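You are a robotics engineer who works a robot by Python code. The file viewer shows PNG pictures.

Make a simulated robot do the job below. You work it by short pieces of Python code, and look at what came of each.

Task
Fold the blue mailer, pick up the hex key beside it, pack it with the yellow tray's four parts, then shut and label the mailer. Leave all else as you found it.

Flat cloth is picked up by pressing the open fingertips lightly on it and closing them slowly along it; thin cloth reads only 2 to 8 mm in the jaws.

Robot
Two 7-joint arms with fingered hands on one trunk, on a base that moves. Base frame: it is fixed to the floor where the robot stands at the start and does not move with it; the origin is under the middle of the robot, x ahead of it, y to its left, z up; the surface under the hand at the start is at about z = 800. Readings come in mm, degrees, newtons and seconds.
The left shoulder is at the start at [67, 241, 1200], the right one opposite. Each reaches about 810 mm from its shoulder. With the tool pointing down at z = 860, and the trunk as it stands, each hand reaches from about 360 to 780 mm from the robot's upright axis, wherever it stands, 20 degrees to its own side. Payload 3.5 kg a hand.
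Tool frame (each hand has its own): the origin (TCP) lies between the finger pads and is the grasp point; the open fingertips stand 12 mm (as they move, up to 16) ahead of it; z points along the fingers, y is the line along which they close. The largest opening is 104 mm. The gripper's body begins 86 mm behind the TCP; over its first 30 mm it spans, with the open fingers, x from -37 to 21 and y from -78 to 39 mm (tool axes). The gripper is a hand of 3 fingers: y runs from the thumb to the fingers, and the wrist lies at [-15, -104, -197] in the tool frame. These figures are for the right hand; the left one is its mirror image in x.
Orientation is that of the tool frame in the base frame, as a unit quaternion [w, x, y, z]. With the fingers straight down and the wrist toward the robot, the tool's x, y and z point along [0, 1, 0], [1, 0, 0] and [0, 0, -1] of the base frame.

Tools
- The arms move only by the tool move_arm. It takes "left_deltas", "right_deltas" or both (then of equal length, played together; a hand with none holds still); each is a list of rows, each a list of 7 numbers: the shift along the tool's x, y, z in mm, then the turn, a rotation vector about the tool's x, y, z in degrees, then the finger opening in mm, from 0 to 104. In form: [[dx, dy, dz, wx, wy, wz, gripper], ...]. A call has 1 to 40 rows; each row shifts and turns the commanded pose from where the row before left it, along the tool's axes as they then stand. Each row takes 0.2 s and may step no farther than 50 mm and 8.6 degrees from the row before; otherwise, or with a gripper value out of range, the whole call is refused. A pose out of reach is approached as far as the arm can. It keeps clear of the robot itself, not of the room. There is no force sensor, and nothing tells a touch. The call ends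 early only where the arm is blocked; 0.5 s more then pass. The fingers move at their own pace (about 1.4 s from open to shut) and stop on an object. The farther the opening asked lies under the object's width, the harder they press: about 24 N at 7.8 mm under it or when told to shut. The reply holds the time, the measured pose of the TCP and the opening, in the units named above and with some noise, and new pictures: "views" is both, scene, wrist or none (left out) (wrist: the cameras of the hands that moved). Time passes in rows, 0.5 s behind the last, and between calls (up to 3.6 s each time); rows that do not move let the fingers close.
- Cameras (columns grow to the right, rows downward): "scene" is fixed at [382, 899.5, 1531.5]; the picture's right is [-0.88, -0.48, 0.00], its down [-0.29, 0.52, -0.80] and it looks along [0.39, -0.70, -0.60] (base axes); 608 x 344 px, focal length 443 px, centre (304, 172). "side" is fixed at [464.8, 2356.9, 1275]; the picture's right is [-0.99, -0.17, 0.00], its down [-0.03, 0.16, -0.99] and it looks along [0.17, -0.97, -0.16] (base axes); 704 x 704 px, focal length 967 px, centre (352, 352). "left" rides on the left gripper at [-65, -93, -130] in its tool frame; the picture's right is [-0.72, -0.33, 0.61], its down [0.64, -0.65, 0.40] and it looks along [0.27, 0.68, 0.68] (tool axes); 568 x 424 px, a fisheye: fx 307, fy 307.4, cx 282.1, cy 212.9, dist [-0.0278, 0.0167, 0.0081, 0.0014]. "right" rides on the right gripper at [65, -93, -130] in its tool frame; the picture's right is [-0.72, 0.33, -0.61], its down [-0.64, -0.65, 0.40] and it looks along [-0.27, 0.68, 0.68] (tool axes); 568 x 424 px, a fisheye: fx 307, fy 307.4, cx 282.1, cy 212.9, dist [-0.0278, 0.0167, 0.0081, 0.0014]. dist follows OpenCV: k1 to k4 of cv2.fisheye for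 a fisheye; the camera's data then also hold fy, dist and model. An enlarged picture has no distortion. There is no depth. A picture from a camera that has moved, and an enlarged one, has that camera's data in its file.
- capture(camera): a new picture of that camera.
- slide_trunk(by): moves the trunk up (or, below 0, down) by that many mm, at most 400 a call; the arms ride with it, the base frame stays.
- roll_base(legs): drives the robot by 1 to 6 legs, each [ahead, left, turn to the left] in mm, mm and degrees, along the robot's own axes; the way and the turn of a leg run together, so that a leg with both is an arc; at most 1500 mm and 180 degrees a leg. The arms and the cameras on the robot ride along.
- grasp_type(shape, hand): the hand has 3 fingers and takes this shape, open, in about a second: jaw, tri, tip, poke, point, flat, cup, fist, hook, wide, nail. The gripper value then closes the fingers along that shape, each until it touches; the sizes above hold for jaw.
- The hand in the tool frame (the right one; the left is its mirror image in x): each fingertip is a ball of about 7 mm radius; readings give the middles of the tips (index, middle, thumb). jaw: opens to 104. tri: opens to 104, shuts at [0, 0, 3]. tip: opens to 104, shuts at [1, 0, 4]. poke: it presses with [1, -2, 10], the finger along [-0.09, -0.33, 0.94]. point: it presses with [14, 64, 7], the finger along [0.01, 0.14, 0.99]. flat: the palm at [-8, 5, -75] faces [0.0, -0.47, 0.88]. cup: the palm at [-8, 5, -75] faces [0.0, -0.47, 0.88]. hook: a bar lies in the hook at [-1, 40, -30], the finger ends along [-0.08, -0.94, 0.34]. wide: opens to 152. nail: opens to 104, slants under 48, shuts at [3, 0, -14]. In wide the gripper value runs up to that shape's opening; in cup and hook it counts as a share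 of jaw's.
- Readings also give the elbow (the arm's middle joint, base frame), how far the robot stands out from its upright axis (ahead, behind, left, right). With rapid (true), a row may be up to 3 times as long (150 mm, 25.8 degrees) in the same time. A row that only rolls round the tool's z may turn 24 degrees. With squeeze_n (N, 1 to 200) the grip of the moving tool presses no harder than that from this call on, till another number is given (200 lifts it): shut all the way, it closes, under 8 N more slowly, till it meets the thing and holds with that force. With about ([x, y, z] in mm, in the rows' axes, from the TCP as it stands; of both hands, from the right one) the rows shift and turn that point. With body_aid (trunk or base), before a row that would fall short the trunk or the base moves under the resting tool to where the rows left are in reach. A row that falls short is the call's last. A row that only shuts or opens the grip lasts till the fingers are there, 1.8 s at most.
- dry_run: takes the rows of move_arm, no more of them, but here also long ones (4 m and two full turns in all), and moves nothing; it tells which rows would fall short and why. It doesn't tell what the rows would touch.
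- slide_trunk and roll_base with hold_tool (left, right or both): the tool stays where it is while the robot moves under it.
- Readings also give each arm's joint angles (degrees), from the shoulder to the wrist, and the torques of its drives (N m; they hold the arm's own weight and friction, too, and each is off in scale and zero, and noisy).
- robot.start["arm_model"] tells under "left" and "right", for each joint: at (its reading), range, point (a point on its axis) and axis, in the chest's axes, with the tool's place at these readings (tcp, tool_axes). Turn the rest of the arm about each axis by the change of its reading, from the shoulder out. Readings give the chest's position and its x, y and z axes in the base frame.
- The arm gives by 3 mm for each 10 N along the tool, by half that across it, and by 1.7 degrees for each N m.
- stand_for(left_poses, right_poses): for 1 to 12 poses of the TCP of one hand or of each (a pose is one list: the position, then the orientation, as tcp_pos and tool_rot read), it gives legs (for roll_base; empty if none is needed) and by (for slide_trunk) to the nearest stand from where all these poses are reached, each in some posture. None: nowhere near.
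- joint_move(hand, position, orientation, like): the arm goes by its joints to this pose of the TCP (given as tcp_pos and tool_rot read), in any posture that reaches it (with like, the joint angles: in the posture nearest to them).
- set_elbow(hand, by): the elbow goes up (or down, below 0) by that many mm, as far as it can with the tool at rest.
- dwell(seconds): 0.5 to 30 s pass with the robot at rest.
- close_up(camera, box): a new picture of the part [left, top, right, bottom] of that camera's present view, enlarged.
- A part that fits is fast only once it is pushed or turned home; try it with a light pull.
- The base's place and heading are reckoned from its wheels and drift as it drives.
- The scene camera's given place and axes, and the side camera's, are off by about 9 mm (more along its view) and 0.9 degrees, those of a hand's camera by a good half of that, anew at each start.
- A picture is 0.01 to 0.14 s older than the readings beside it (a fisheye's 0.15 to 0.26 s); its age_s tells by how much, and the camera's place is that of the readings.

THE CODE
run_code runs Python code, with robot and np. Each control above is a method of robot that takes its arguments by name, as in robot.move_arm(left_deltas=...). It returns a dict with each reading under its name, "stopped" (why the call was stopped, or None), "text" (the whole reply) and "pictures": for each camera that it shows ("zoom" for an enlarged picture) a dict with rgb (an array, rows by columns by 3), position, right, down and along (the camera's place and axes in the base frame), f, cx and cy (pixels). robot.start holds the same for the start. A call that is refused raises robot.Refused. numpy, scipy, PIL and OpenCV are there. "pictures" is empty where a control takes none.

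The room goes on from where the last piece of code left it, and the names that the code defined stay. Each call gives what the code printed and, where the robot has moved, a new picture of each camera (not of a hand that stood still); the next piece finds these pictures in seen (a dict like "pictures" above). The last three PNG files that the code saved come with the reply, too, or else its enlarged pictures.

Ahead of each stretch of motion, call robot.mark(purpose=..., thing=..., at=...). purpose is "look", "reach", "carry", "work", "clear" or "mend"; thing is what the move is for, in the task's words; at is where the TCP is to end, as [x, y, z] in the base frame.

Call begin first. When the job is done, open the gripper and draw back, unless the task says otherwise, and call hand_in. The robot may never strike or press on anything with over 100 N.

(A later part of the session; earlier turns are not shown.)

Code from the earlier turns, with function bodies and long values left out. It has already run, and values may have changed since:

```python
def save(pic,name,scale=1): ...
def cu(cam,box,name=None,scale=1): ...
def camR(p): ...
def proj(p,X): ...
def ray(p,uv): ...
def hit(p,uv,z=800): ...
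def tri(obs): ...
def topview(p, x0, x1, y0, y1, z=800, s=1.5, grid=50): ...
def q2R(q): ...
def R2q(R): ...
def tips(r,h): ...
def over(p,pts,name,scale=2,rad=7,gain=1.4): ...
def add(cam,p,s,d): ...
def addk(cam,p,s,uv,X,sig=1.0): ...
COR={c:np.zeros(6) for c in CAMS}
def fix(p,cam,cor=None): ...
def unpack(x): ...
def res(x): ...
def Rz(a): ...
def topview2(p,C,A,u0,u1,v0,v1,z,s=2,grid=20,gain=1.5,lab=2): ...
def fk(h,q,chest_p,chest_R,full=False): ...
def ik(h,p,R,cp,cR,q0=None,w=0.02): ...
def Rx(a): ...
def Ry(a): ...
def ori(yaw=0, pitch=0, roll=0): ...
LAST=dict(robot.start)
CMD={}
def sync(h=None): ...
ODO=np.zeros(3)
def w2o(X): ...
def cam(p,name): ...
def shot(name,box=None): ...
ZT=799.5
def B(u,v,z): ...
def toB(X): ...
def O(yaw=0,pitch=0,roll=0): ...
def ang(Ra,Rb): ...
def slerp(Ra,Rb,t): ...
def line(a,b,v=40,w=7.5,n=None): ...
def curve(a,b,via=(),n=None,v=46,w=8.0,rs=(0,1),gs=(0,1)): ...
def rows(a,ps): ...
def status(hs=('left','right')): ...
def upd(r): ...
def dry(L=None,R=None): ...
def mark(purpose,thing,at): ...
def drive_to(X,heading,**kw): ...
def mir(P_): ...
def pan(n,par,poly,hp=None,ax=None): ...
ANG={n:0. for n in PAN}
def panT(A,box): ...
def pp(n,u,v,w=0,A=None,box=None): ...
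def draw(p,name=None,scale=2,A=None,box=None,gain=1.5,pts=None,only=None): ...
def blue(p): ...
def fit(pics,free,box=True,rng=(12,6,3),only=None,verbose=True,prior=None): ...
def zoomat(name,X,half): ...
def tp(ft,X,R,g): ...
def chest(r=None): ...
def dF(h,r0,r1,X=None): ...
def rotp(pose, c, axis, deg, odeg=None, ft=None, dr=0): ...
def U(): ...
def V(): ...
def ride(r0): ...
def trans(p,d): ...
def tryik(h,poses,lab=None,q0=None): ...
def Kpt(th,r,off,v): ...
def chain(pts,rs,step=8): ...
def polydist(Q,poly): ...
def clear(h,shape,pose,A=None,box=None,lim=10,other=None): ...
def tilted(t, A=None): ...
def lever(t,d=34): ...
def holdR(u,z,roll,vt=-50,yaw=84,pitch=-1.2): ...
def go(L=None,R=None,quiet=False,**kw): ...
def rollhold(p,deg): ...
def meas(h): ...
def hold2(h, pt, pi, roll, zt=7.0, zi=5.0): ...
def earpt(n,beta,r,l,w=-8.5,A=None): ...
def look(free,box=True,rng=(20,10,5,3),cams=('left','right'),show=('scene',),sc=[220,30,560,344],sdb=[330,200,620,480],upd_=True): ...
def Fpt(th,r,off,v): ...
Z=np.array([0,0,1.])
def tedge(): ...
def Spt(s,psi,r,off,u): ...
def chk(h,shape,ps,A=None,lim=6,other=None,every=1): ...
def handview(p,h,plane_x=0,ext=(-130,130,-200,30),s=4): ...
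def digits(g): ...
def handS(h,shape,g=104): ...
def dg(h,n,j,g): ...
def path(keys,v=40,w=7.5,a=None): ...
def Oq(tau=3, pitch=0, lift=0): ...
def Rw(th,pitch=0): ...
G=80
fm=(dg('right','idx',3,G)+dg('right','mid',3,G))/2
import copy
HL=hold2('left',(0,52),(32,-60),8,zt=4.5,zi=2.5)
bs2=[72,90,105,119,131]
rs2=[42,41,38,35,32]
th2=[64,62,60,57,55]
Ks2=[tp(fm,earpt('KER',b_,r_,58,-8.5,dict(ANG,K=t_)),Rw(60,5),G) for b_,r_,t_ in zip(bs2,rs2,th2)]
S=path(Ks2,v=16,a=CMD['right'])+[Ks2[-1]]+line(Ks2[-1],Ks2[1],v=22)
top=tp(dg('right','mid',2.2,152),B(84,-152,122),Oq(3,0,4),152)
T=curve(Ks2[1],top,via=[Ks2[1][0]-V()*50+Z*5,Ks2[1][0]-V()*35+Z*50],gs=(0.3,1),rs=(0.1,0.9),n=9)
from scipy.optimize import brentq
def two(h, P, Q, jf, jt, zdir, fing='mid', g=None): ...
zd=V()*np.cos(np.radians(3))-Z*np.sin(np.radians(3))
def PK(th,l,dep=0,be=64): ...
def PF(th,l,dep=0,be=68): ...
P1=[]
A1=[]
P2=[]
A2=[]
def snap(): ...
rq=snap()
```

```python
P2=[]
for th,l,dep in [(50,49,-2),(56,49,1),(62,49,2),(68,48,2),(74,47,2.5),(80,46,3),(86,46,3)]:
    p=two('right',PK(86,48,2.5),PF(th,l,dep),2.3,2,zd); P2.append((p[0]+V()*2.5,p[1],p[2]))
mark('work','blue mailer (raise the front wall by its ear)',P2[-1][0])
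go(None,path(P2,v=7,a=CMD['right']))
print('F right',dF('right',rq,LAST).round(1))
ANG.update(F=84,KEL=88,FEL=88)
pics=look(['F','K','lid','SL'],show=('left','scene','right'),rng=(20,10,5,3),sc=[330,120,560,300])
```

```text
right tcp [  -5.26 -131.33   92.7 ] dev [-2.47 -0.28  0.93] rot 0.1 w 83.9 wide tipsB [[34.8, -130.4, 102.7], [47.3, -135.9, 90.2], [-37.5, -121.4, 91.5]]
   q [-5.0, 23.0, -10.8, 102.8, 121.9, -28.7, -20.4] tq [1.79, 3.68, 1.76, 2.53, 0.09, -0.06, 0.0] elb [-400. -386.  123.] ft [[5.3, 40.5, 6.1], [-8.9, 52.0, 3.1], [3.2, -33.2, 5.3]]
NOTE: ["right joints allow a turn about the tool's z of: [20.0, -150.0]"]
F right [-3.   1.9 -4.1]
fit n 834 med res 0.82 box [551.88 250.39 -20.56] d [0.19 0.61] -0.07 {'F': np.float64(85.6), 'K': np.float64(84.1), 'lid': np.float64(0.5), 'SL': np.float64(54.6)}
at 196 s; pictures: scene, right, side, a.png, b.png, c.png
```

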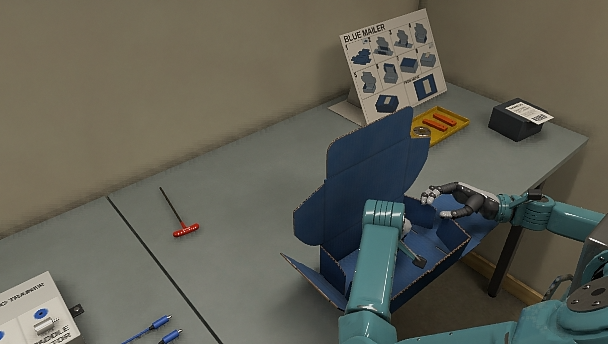

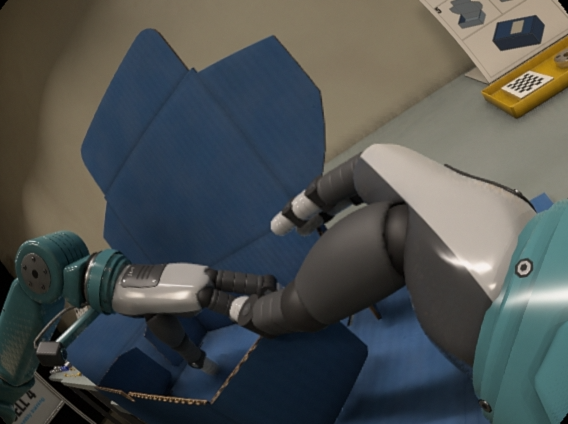

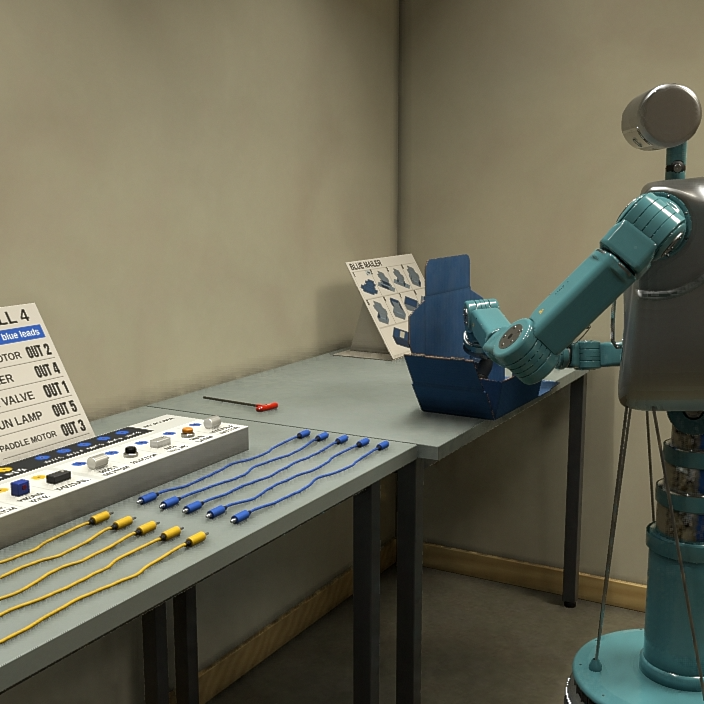

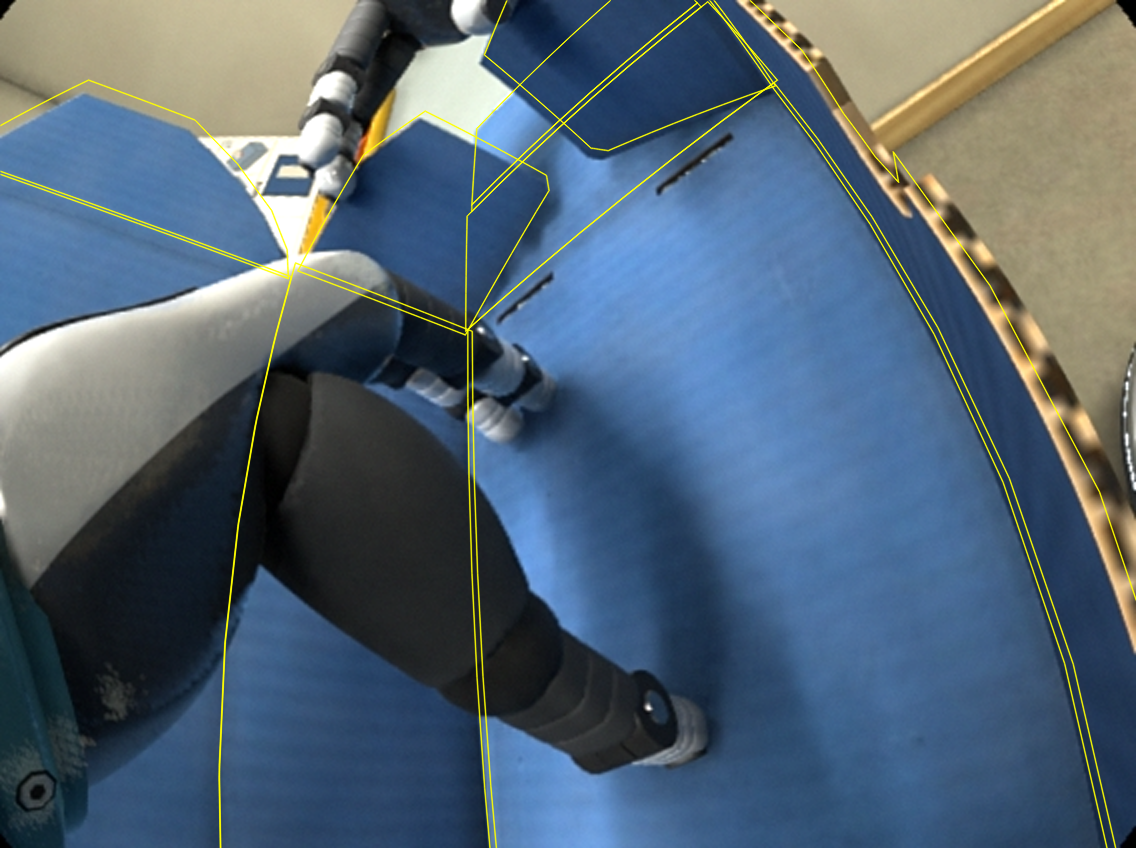

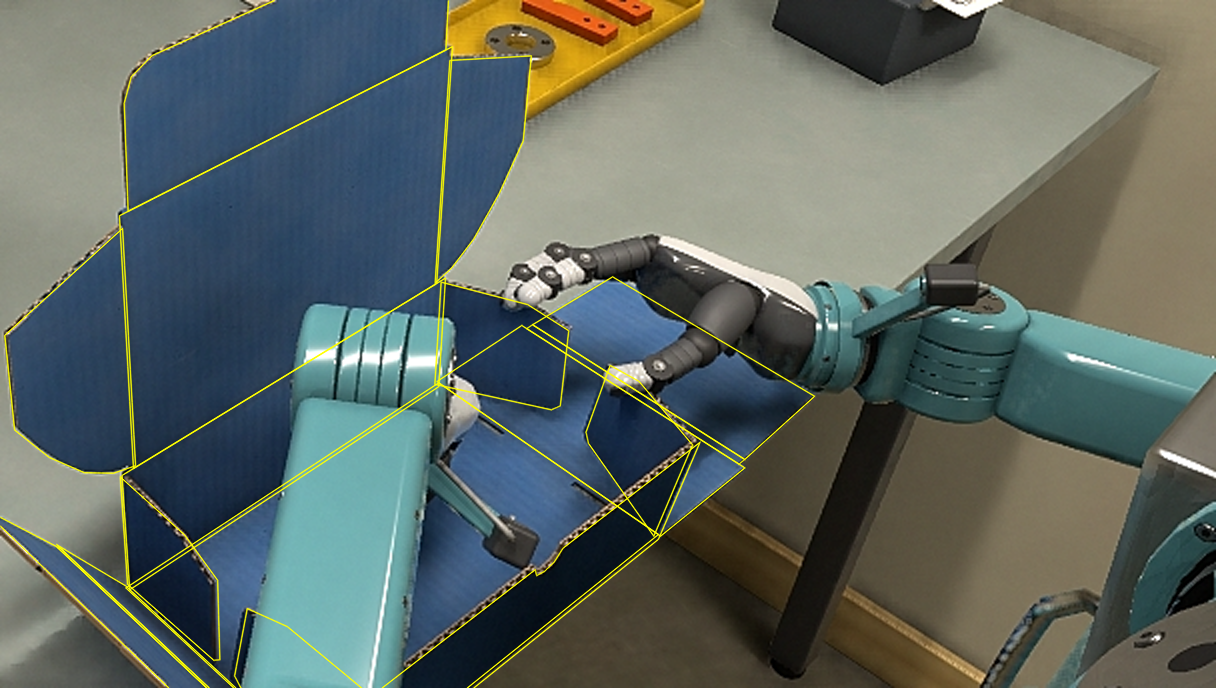

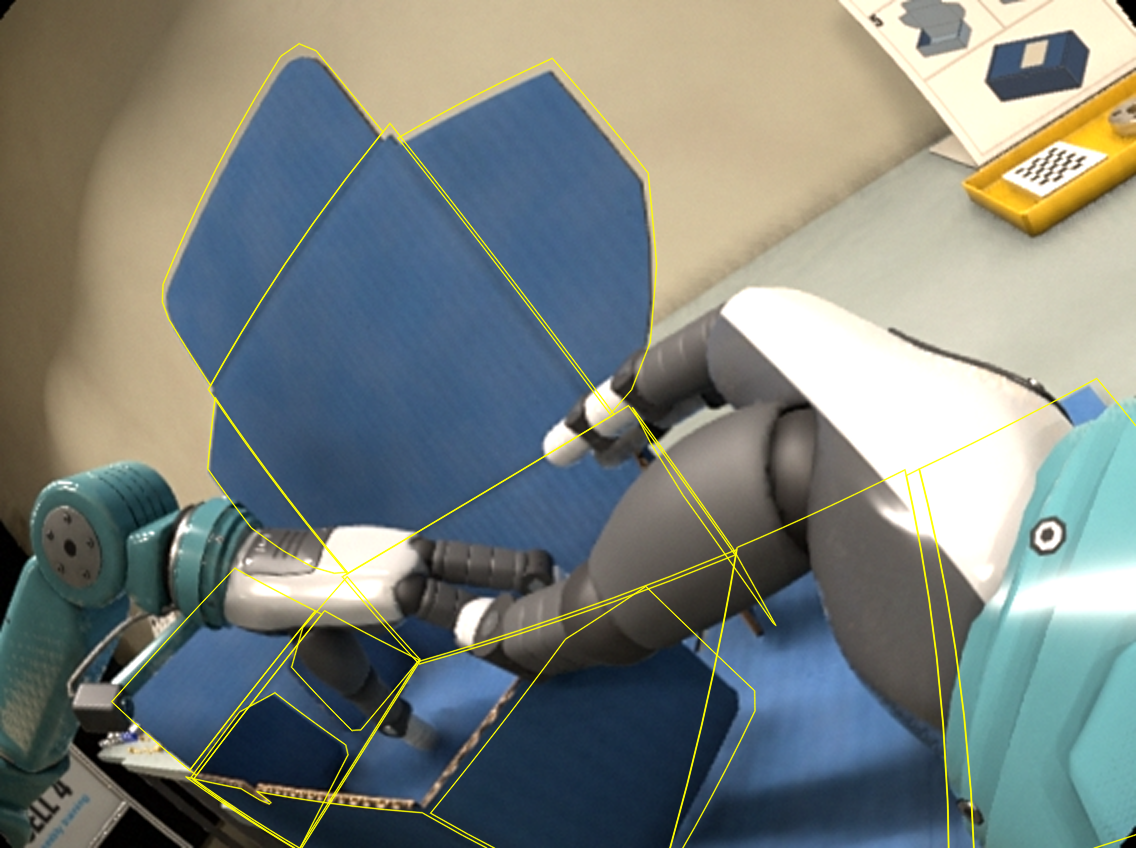

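```python
def rollpose(h,s,psi,phi,a,u=-5,zt=52,gap=0,pmax=58,yaw=90,gmin=0):
    # finger tips on the inner wall's outer face; thumb on (or off) the outer wall
    k='L' if s>0 else 'R'; A=dict(ANG,**{'S'+k:psi,'T'+k:phi/2,'I'+k:phi/2})
    P=toB(pp('I'+k,u,s*(219.5+a),-8.5,A)); Q=toB(pp('S'+k,u,s*(130+zt),-9.5-gap,A))
    dv=s*(Q[1]-P[1]); dz=P[2]-Q[2]; pit=np.degrees(np.arctan2(dz,dv)); D=np.hypot(dv,dz)
    if pit>pmax: pit=pmax; D=min(D,90)
    g=float(np.clip(D-15,gmin,104)); f=(dg(h,'idx',3,g)+dg(h,'mid',3,g))/2
    return tp(f,B(*P),O(-s*yaw,pit,0),g),A
keys=[(50,0,58,52),(60,5,57,52),(70,12,55,52),(80,20,53,52),(90,30,52,54),(90,45,50,55),(90,60,50,54),(90,75,50,53),(90,90,50,52),(90,105,50,50),(90,120,50,47),(90,135,50,43),(90,150,50,40),(90,162,50,37),(90,172,50,35),(90,180,50,34)]
ANG.update(K=87,F=87)
RP=[rollpose('left',1,ps_,ph,a_,zt=zt) for ps_,ph,a_,zt in keys]
for kx,(p,A_) in zip(keys,RP): print(kx,toB(p[0]).round(),round(p[2]),round(np.degrees(np.arcsin(p[1][2,1]))),clear('left','jaw',p,A_,lim=7))
tryik('left',[p for p,_ in RP[::2]])
a=CMD['left']; p0=RP[0][0]
Lin=curve(a,p0,via=[a[0]+Z*170,B(-20,130,330),B(-10,400,260),p0[0]+V()*90+Z*5],rs=(0.25,0.85),gs=(0.3,0.8))
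print(len(Lin)); chk('left','jaw',Lin,lim=15)
dry(Lin+[p for p,_ in RP[1:]])
```

```text
(50, 0, 58, 52) [ -8. 258.  74.] 75 58 {'mid:IL': -2.5, 'idx:IL': 0.5}
(60, 5, 57, 52) [ -7. 233.  92.] 75 58 {'mid:IL': -0.5, 'idx:IL': 0.5}
(70, 12, 55, 52) [ -8. 203. 104.] 75 58 {'mid:IL': -0.5, 'idx:IL': 0.5}
(80, 20, 53, 52) [ -8. 170. 108.] 75 58 {'mid:IL': -0.5, 'idx:IL': 0.5}
(90, 30, 52, 54) [ -7. 136. 105.] 75 58 {'mid:IL': -0.4, 'idx:IL': 0.4}
(90, 45, 50, 55) [ -8. 124.  98.] 71 58 {'mid:IL': -0.3, 'idx:IL': 0.3, 'thb:FEL': 5.3, 'thb:SL': 5.0}
(90, 60, 50, 54) [ -8. 116.  92.] 70 52 {'mid:IL': -0.2, 'idx:IL': 0.2, 'thb:FEL': 0.8, 'thb:SL': 0.4}
(90, 75, 50, 53) [ -7. 112.  86.] 67 44 {'mid:IL': -0.1, 'idx:IL': 0.1, 'thb:FEL': 0.5, 'thb:SL': 0.2}
(90, 90, 50, 52) [ -8. 109.  79.] 63 35 {'mid:IL': -0.1, 'idx:IL': 0.1, 'thb:FEL': 0.3, 'thb:SL': 0.0}
(90, 105, 50, 50) [ -8. 108.  71.] 57 27 {'mid:IL': -0.0, 'idx:IL': 0.0, 'thb:FEL': 0.2, 'thb:SL': -0.2}
(90, 120, 50, 47) [ -8. 109.  63.] 51 19 {'mid:IL': 0.0, 'idx:IL': -0.0, 'thb:FEL': 0.0, 'thb:SL': -0.3}
(90, 135, 50, 43) [ -7. 111.  55.] 43 13 {'mid:IL': 0.1, 'idx:IL': -0.1, 'thb:FEL': 0.0, 'thb:SL': -0.3}
(90, 150, 50, 40) [ -7. 115.  48.] 33 7 {'mid:IL': 0.1, 'idx:IL': -0.1, 'thb:FEL': 0.0, 'thb:SL': -0.3}
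(90, 162, 50, 37) [ -8. 120.  44.] 24 4 {'mid:IL': 0.1, 'idx:IL': -0.1, 'thb:FEL': 0.1, 'thb:SL': -0.3}
(90, 172, 50, 35) [ -8. 124.  41.] 16 1 {'mid:IL': 0.1, 'idx:IL': -0.1, 'thb:FEL': 0.1, 'thb:SL': -0.2}
(90, 180, 50, 34) [ -8. 127.  39.] 9 -1 {'mid:KEL': 6.0, 'mid:SL': 6.0, 'mid:IL': 0.0, 'idx:FEL': 5.4, 'idx:SL': 6.0, 'idx:IL': -0.0, 'thb:FEL': 0.2, 'thb:SL': -0.2, 'thb:IL': 5.8}
0 err 0.1 [  45   31  -18   30  125 -113 -111] elb [-218.  367.  211.] wr [  7. 480.  90.]
1 err 0.0 [ 34  32 -14  58 129 -99 -97] elb [-260.  369.  181.] wr [  8. 425. 120.]
2 err 0.0 [ 30  28 -16  69 126 -89 -94] elb [-269.  348.  162.] wr [  8. 359. 121.]
3 err 0.0 [ 30  28 -18  73 121 -85 -91] elb [-270.  346.  161.] wr [  8. 336. 129.]
4 err 0.0 [ 32  32 -24  85 107 -78 -79] elb [-266.  364.  173.] wr [  8. 307. 182.]
5 err 0.0 [ 36  34 -31  92  94 -76 -67] elb [-253.  369.  185.] wr [  8. 273. 215.]
6 err 0.0 [ 40  34 -37  95  83 -78 -59] elb [-240.  368.  194.] wr [  8. 244. 231.]
7 err 0.0 [ 42  34 -39  95  78 -80 -56] elb [-234.  368.  198.] wr [  8. 232. 236.]
18
left 17 [ -8. 258.  74.] {'mid:IL': 9.1, 'idx:IL': 11.0}
dry 33 rows: every row is in reach
left fingertips at the last pose, as now bent (base frame): [[562.0, 317.0, 832.0], [578.0, 312.0, 831.0], [608.0, 424.0, 836.0]]
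at 198 s; pictures: scene, right, side
```

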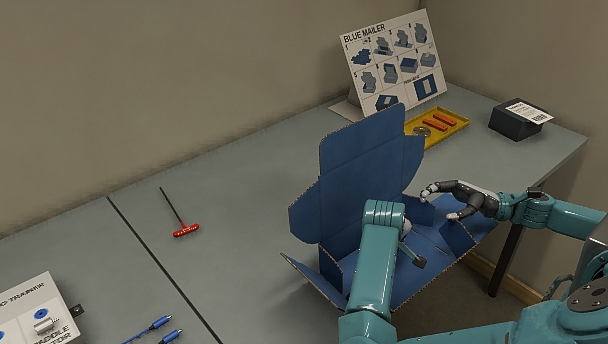

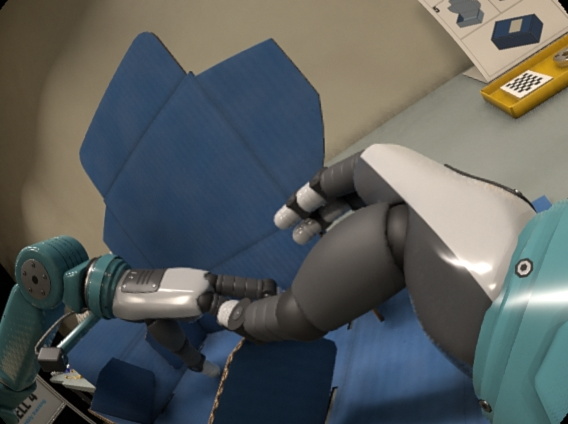

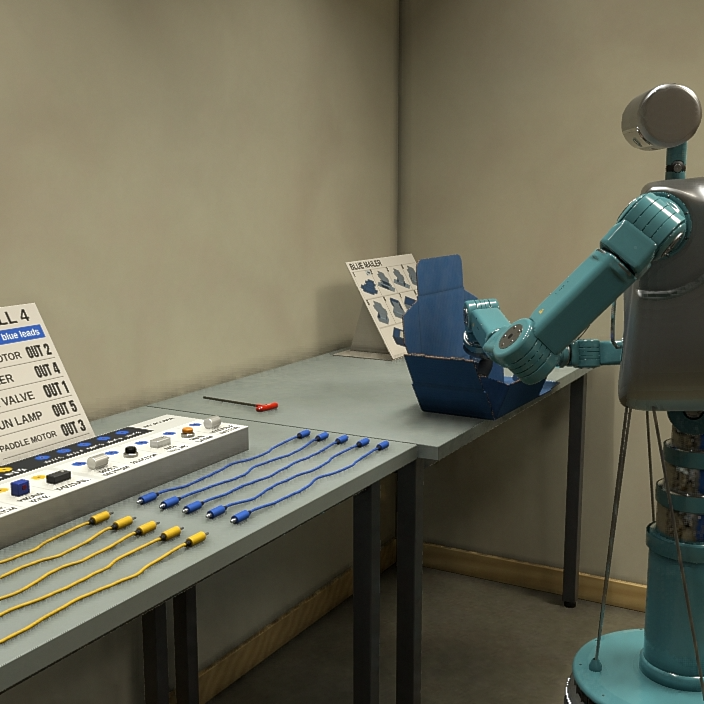

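```python
r=upd(robot.dwell(seconds=0.5)); status(['right'])
ANG.update(F=70,K=84,FEL=76)
pics=look(['F','K','lid','SL'],show=('left','right'),rng=(20,10,5,3),sc=[330,120,560,300])
z1=zoomat('scene',B(-10,-150,85),32); draw(z1,'c.png',2)
```

```text
right tcp [  -1.9  -133.25   95.6 ] dev [ 0.9  -1.58  3.83] rot 0.5 w 65.4 wide tipsB [[39.2, -135.1, 105.7], [40.9, -135.7, 89.8], [-37.8, -124.6, 98.5]]
   q [-4.7, 23.7, -11.1, 103.1, 121.8, -28.0, -19.1] tq [-1.57, 5.15, -0.58, 0.46, -1.17, -0.59, -0.51] elb [-397. -386.  125.] ft [[5.3, 41.9, 3.5], [-10.7, 41.7, 3.9], [7.4, -36.1, 3.3]]
fit n 850 med res 1.07 box [552.75 249.45 -20.34] d [ 1.14 -0.58] 0.22 {'F': np.float64(67.6), 'K': np.float64(86.0), 'lid': np.float64(-1.4), 'SL': np.float64(54.5)}
at 203 s; pictures: scene, side, a.png, b.png, c.png
```

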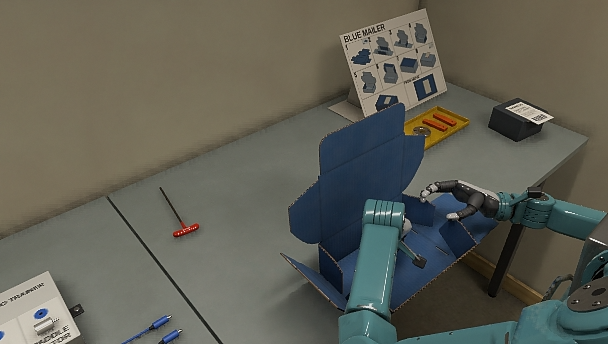

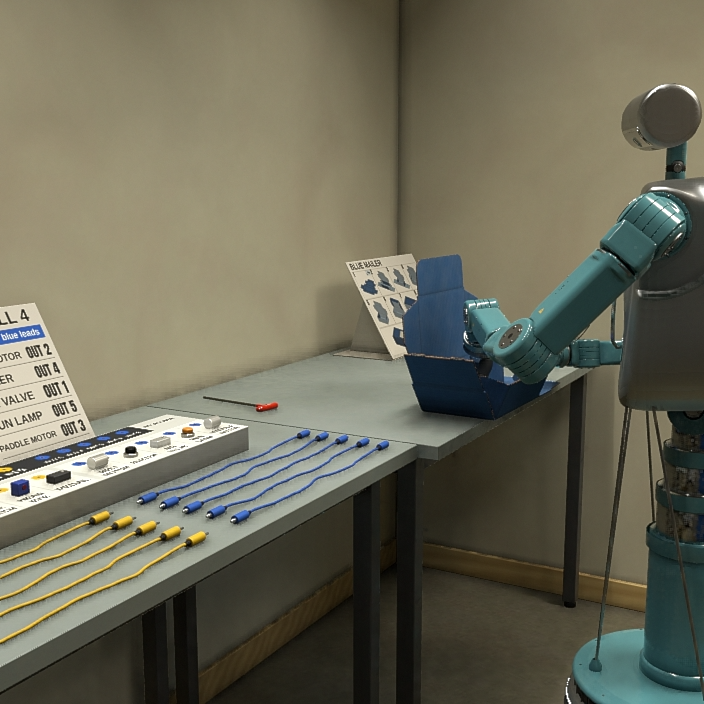

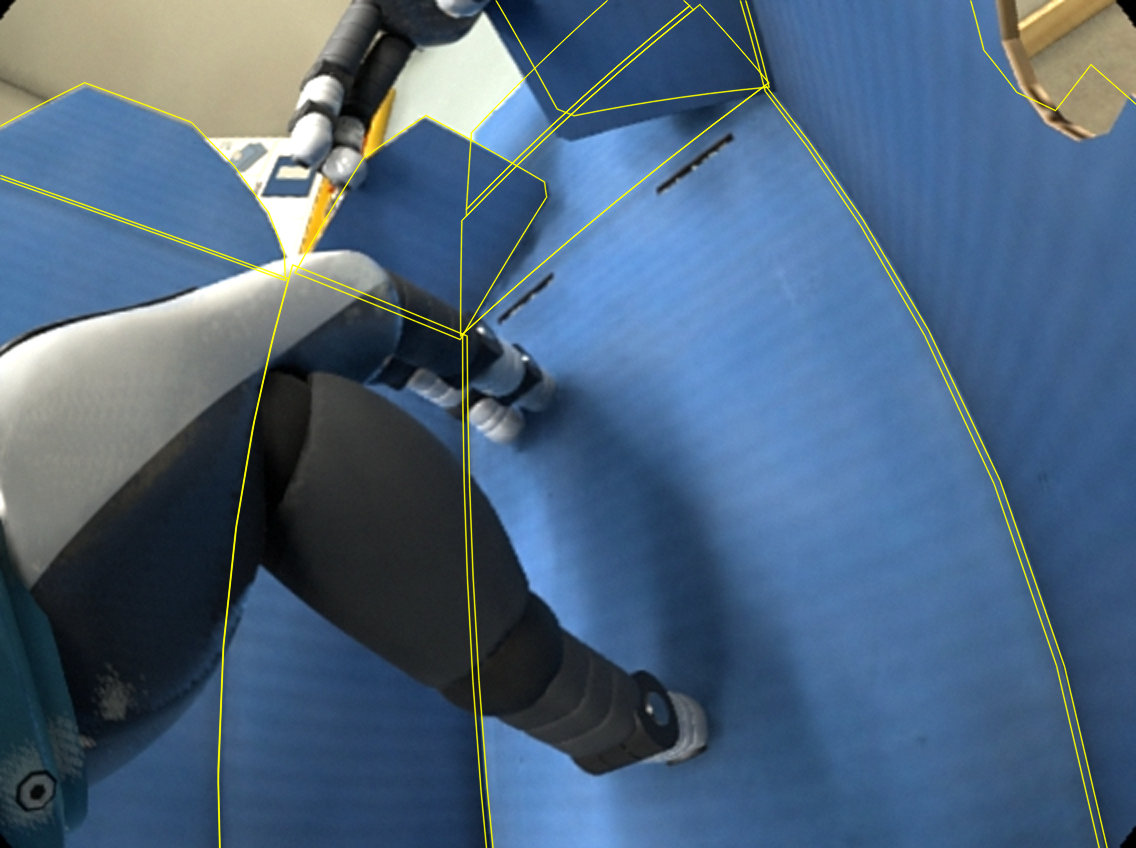

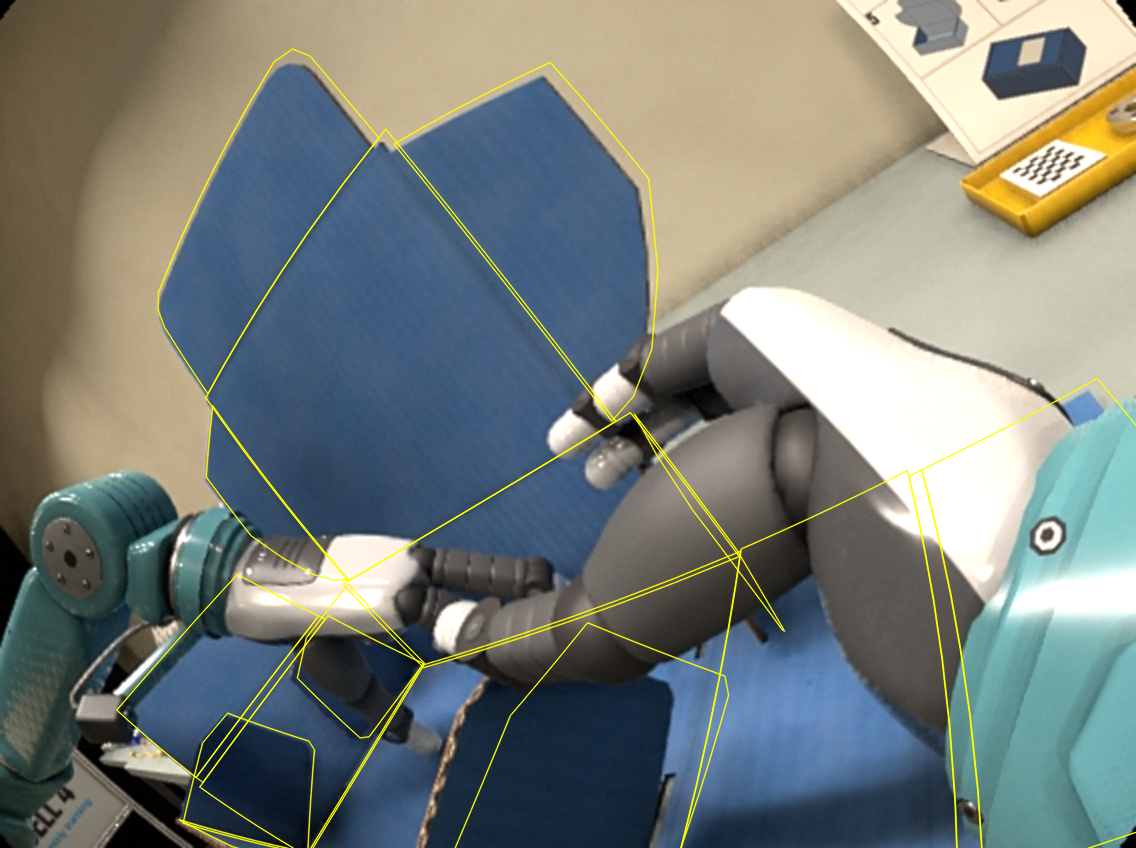

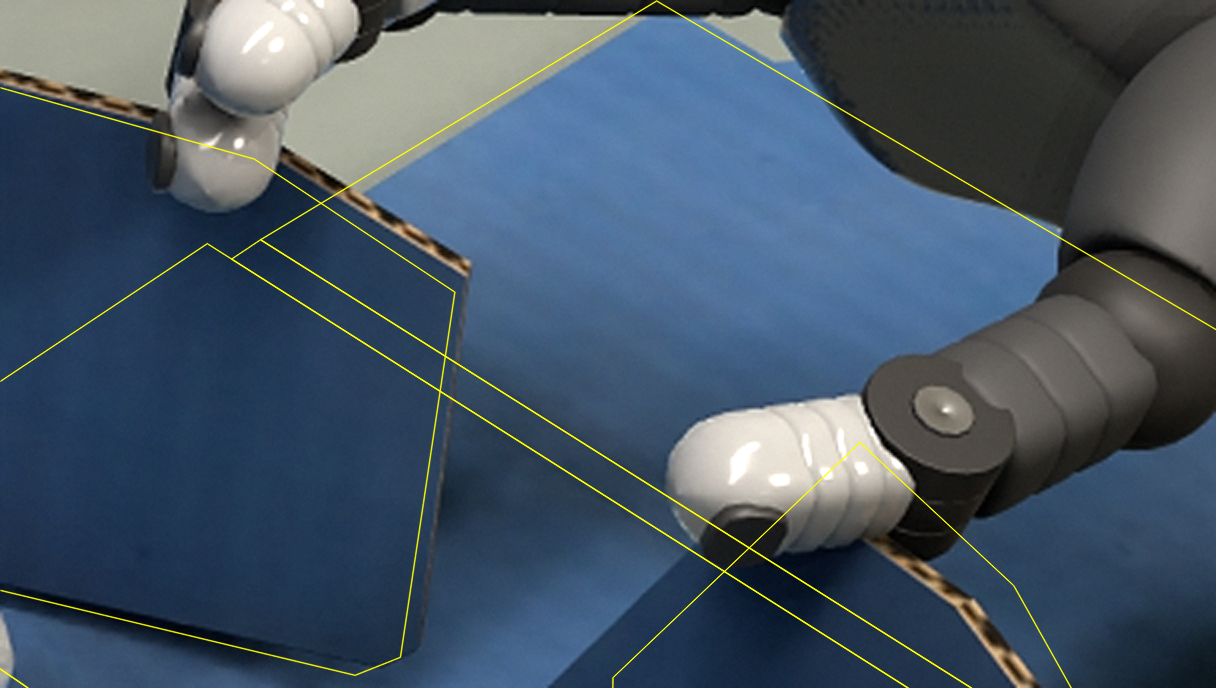

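```python
zd=V()*np.cos(np.radians(5))-Z*np.sin(np.radians(5))
ANG.update(F=58,FER=70,KER=62,FEL=74)
def ph1(th,l,dep,zt=119,g=152):
    P=PK(th,l,dep,62); Q=P-U()*140; Q=Q+Z*(ZT+zt-Q[2])+V()*6
    p=two('right',P+V()*2,Q+V()*2,2.3,2,zd,g=g); return p
a=CMD['right']
S=[ph1(80,50,-3,112,85),ph1(73,50,-5,122,100),ph1(66,48,-6,122,115),ph1(60,45,-6,121,130),ph1(56,41,-4,120,145),ph1(56,40,-2,119,152),ph1(61,40,0.5),ph1(68,40,1.5),ph1(75,40,2.5),ph1(81,40,3),ph1(87,40,3.5)]
P2=[]
for th,l,dep in [(56,41,-2),(61,40,2),(67,38,4),(73,36,6),(79,35,7.5),(87,34,9)]:
    P2.append(two('right',PK(87,40,3.5,62)+V()*2,PF(th,l,dep,72)+V()*4,2.3,2,zd))
for p in S+P2: print(toB(p[0]).round(1),round(p[2]),toB(p[0]+p[1]@dg('right','mid',2.3,p[2])).round(),toB(p[0]+p[1]@dg('right','thb',2,p[2])).round())
print(clear('right','wide',P2[-1],dict(ANG,F=87,K=87),lim=12))
T=path(S,v=14,a=a)+path(P2,v=7,a=S[-1]); dry(None,T)
```

```text
[   0.8 -133.   105.9] 85 [  53. -148.   96.] [ -46. -144.  107.]
[   6.8 -132.2  113.5] 100 [  66. -148.  101.] [ -45. -144.  118.]
[  16.  -127.9  114.5] 115 [  80. -148.  102.] [ -40. -142.  119.]
[  24.5 -122.2  113.2] 130 [  93. -146.  101.] [ -35. -141.  119.]
[  29.1 -116.1  110.5] 145 [ 102. -144.   96.] [ -34. -138.  119.]
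[  26.7 -113.6  109. ] 152 [ 101. -144.   94.] [ -38. -138.  119.]
[  17.4 -113.6  108.6] 152 [  92. -144.   93.] [ -47. -138.  119.]
[   5.8 -113.6  108.5] 152 [  80. -144.   93.] [ -59. -138.  119.]
[  -5.4 -113.6  107.6] 152 [  69. -144.   91.] [ -70. -138.  119.]
[ -14.5 -113.6  106.5] 152 [  60. -144.   89.] [ -79. -138.  119.]
[ -23.2 -113.6  104.9] 152 [  51. -144.   86.] [ -87. -138.  118.]
[ -24.9 -112.7   92.9] 152 [  51. -144.   86.] [ -91. -136.   96.]
[ -24.  -113.    91.8] 149 [  51. -144.   86.] [ -89. -135.   94.]
[ -19.1 -117.    91.4] 134 [  51. -144.   86.] [ -81. -135.   92.]
[ -14.7 -120.7   90.5] 119 [  51. -144.   86.] [ -72. -134.   89.]
[ -10.3 -124.6   89.6] 104 [  51. -144.   86.] [ -64. -134.   86.]
[  -4.3 -124.9   87.2] 90 [  51. -144.   86.] [ -53. -134.   81.]
{'mid:KER': -2.3, 'thb:FER': -7.8}
dry 19 rows: every row is in reach
right fingertips at the last pose, as now bent (base frame): [[542.0, 117.0, 898.0], [543.0, 115.0, 881.0], [475.0, 156.0, 888.0]]
at 205 s; pictures: scene, side
```

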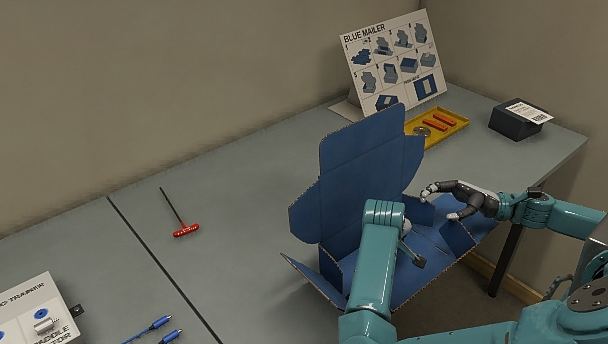

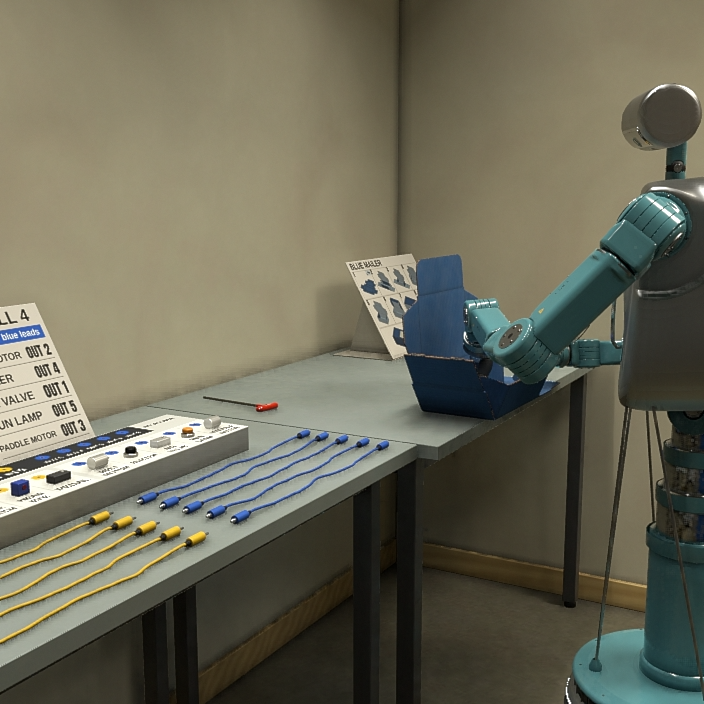

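```python
mark('mend','blue mailer (seat the fingers on the right ears again)',P2[-1][0])
go(None,T)
print('F right',dF('right',rq,LAST).round(1))
ANG.update(F=84,K=87,KEL=88,FEL=88)
pics=look(['F','K','lid','SL'],show=(),rng=(20,10,5,3),sc=[330,120,560,300])
r=upd(robot.dwell(seconds=2)); status(['right']); print('F right',dF('right',rq,LAST).round(1))
pics=look(['F','K','lid','SL'],show=('left','right'),rng=(10,5,3),sc=[330,120,560,300])
z1=zoomat('scene',B(-10,-150,85),36); draw(z1,'c.png',2)
```

```text
right tcp [  -4.74 -125.42   90.3 ] dev [-0.4  -0.48  3.11] rot 0.8 w 101.4 wide tipsB [[38.4, -124.1, 100.7], [50.0, -130.8, 87.9], [-69.0, -114.3, 91.5]]
   q [-5.5, 21.8, -11.1, 103.8, 118.2, -26.4, -19.8] tq [-0.97, 4.27, 0.34, 0.29, -0.77, -0.17, -0.36] elb [-404. -378.  119.] ft [[4.9, 43.4, 7.9], [-9.9, 54.0, 4.3], [10.5, -64.4, -0.2]]
NOTE: ["right joints allow a turn about the tool's z of: [20.0, -150.0]"]
F right [ -4.2   3.1 -10.3]
fit n 852 med res 1.03 box [552.01 251.23 -20.55] d [-1.31  1.41] -0.21 {'F': np.float64(82.0), 'K': np.float64(87.1), 'lid': np.float64(-3.6), 'SL': np.float64(54.0)}
right tcp [  -2.25 -127.32   89.2 ] dev [ 0.31 -0.96  2.01] rot 0.4 w 90.0 wide tipsB [[47.5, -131.0, 102.2], [50.6, -132.6, 86.4], [-48.6, -113.8, 88.9]]
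   q [-5.7, 20.8, -10.6, 103.5, 118.4, -26.8, -20.9] tq [-0.83, 5.11, -0.13, 0.41, -0.88, -0.25, -0.41] elb [-402. -377.  122.] ft [[5.8, 51.1, 4.1], [-10.4, 52.0, 4.2], [7.3, -47.4, 5.2]]
F right [ -4.8   3.  -10.4]
fit n 884 med res 0.78 box [551.46 250.1  -20.51] d [-0.12 -1.25] 0.05 {'F': np.float64(85.2), 'K': np.float64(84.9), 'lid': np.float64(-0.4), 'SL': np.float64(53.6)}
at 216 s; pictures: scene, right, side, a.png, b.png, c.png
```

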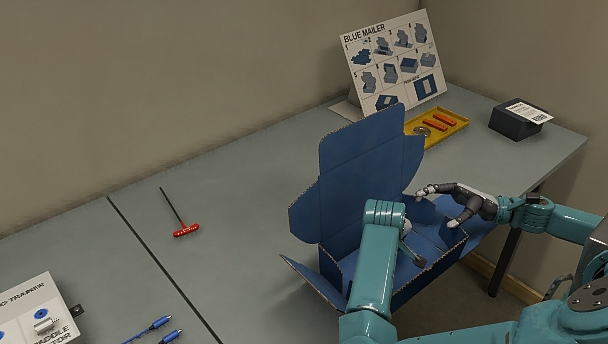

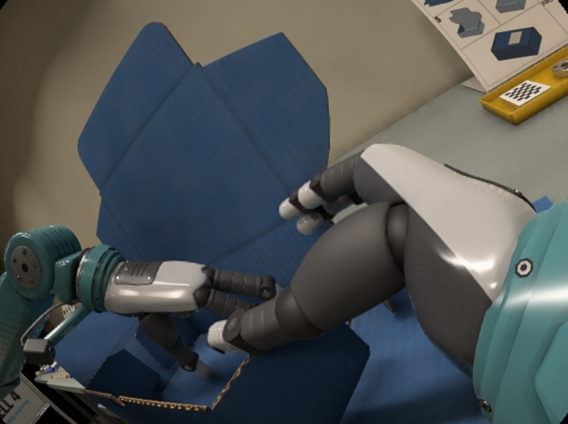

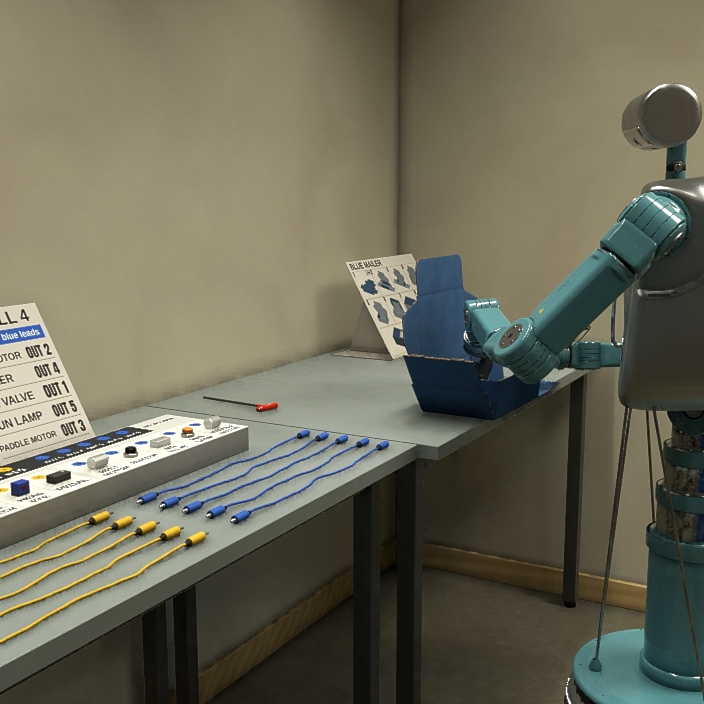

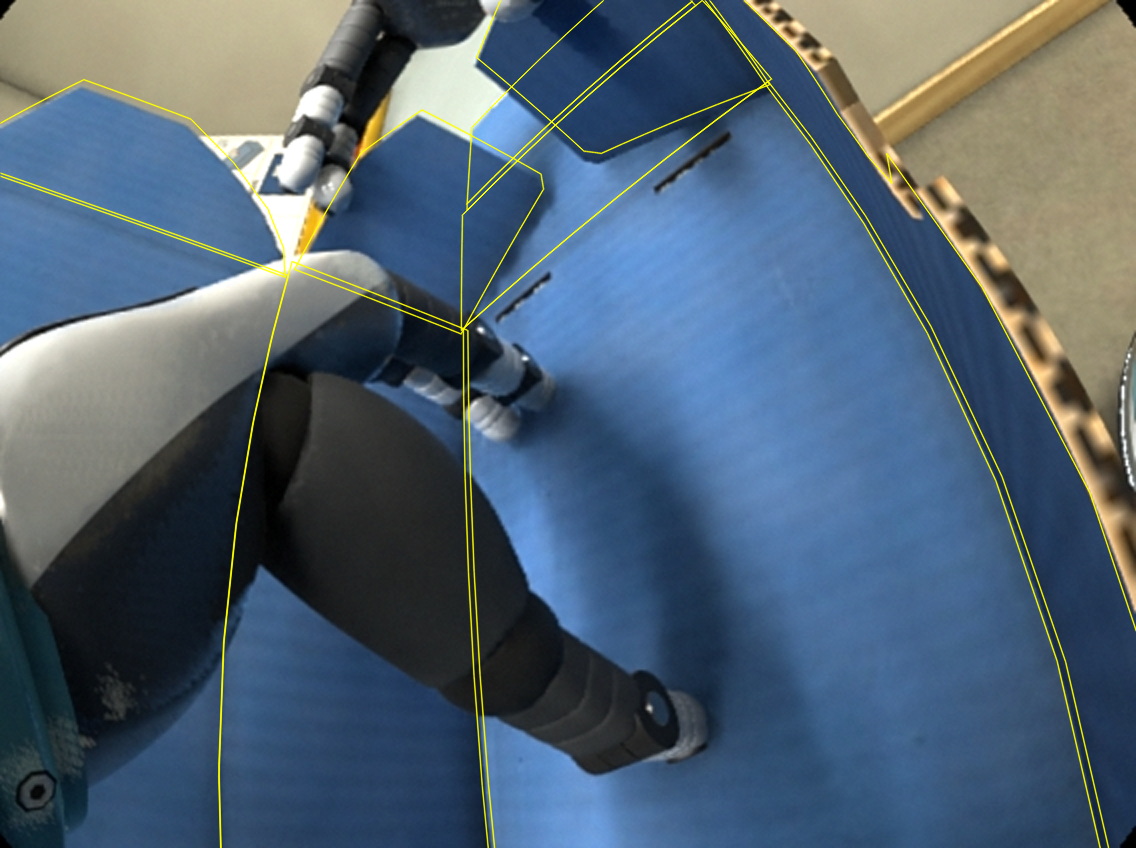

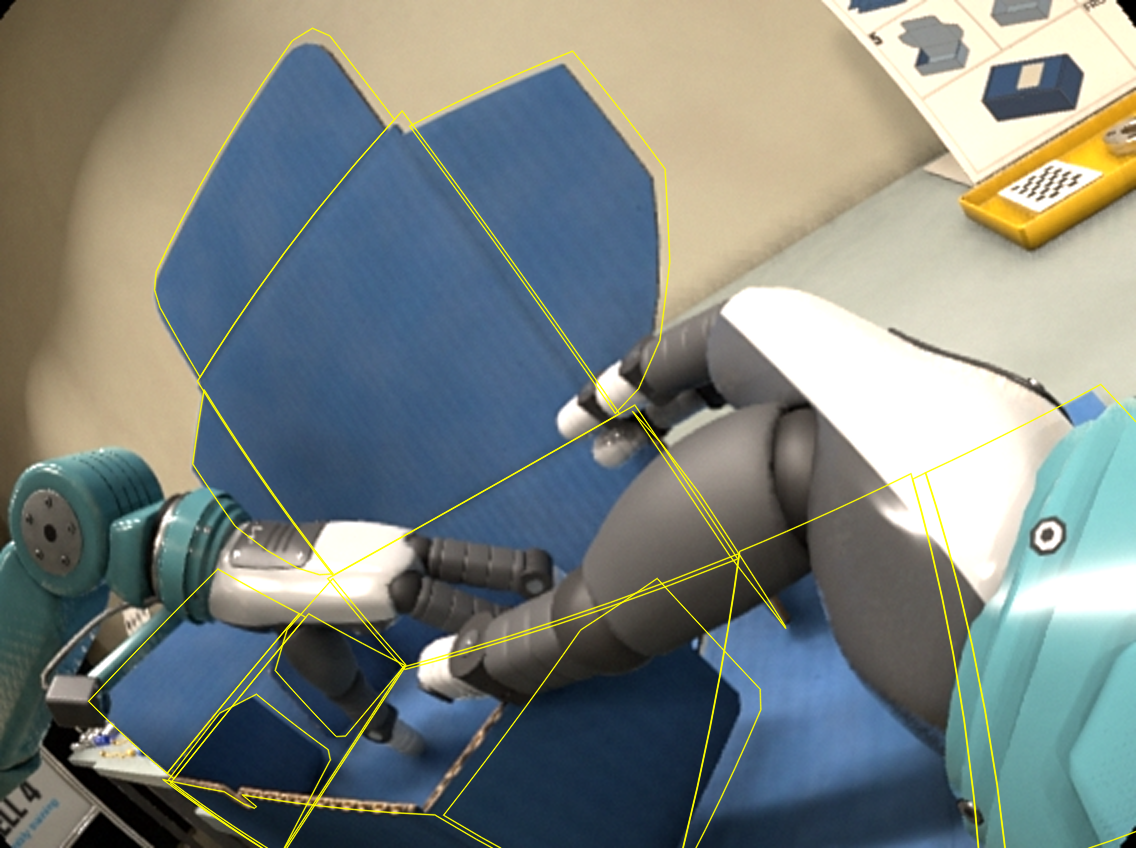

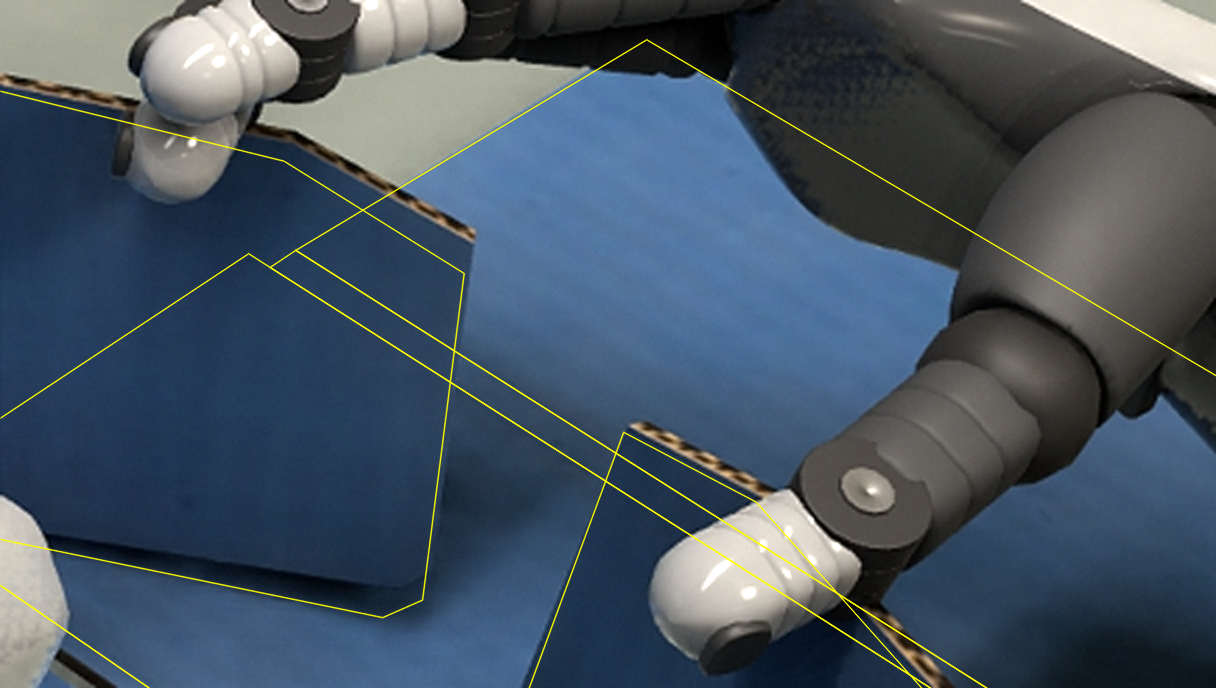

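```python
print(ODO, COR)
ANG.update(KER=56,FER=70)
pl=shot('left'); pr=shot('right'); ps=shot('scene',[220,30,560,344]); pd=shot('side',[330,200,620,480])
for nm,P in (('left',[pl]),('right',[pr]),('hands',[pl,pr]),('fixed',[ps,pd])):
    print(nm,end=' '); fit(P,['F','K','lid'] if nm!='left' else ['F','K'],rng=(10,6,3))
```

```text
[-1.82 -6.03 -0.05] {'scene': array([-5.73, -4.75,  1.03,  0.11,  1.27,  0.75]), 'side': array([-5.35,  3.43,  9.53,  0.25,  0.31,  0.01]), 'left': array([-0.44,  3.84, 10.61, -0.03, -0.06,  0.04]), 'right': array([ 2.24,  0.81, -4.71,  0.01,  0.09,  0.5 ])}
left fit n 70 med res 0.33 box [553.18 254.63 -20.59] d [0.03 4.85] -0.09 {'F': np.float64(85.1), 'K': np.float64(84.7)}
right fit n 193 med res 0.44 box [553.82 256.22 -20.56] d [0.06 6.56] -0.06 {'F': np.float64(83.8), 'K': np.float64(85.8), 'lid': np.float64(-2.3)}
hands fit n 262 med res 0.47 box [553.84 256.02 -20.65] d [0.15 6.39] -0.14 {'F': np.float64(85.0), 'K': np.float64(86.4), 'lid': np.float64(-3.1)}
fixed fit n 728 med res 0.61 box [551.48 249.99 -20.56] d [ 0.06 -0.09] -0.05 {'F': np.float64(83.3), 'K': np.float64(84.8), 'lid': np.float64(-0.1)}
at 218 s; pictures: 374_zoom.png, 375_zoom.png
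```

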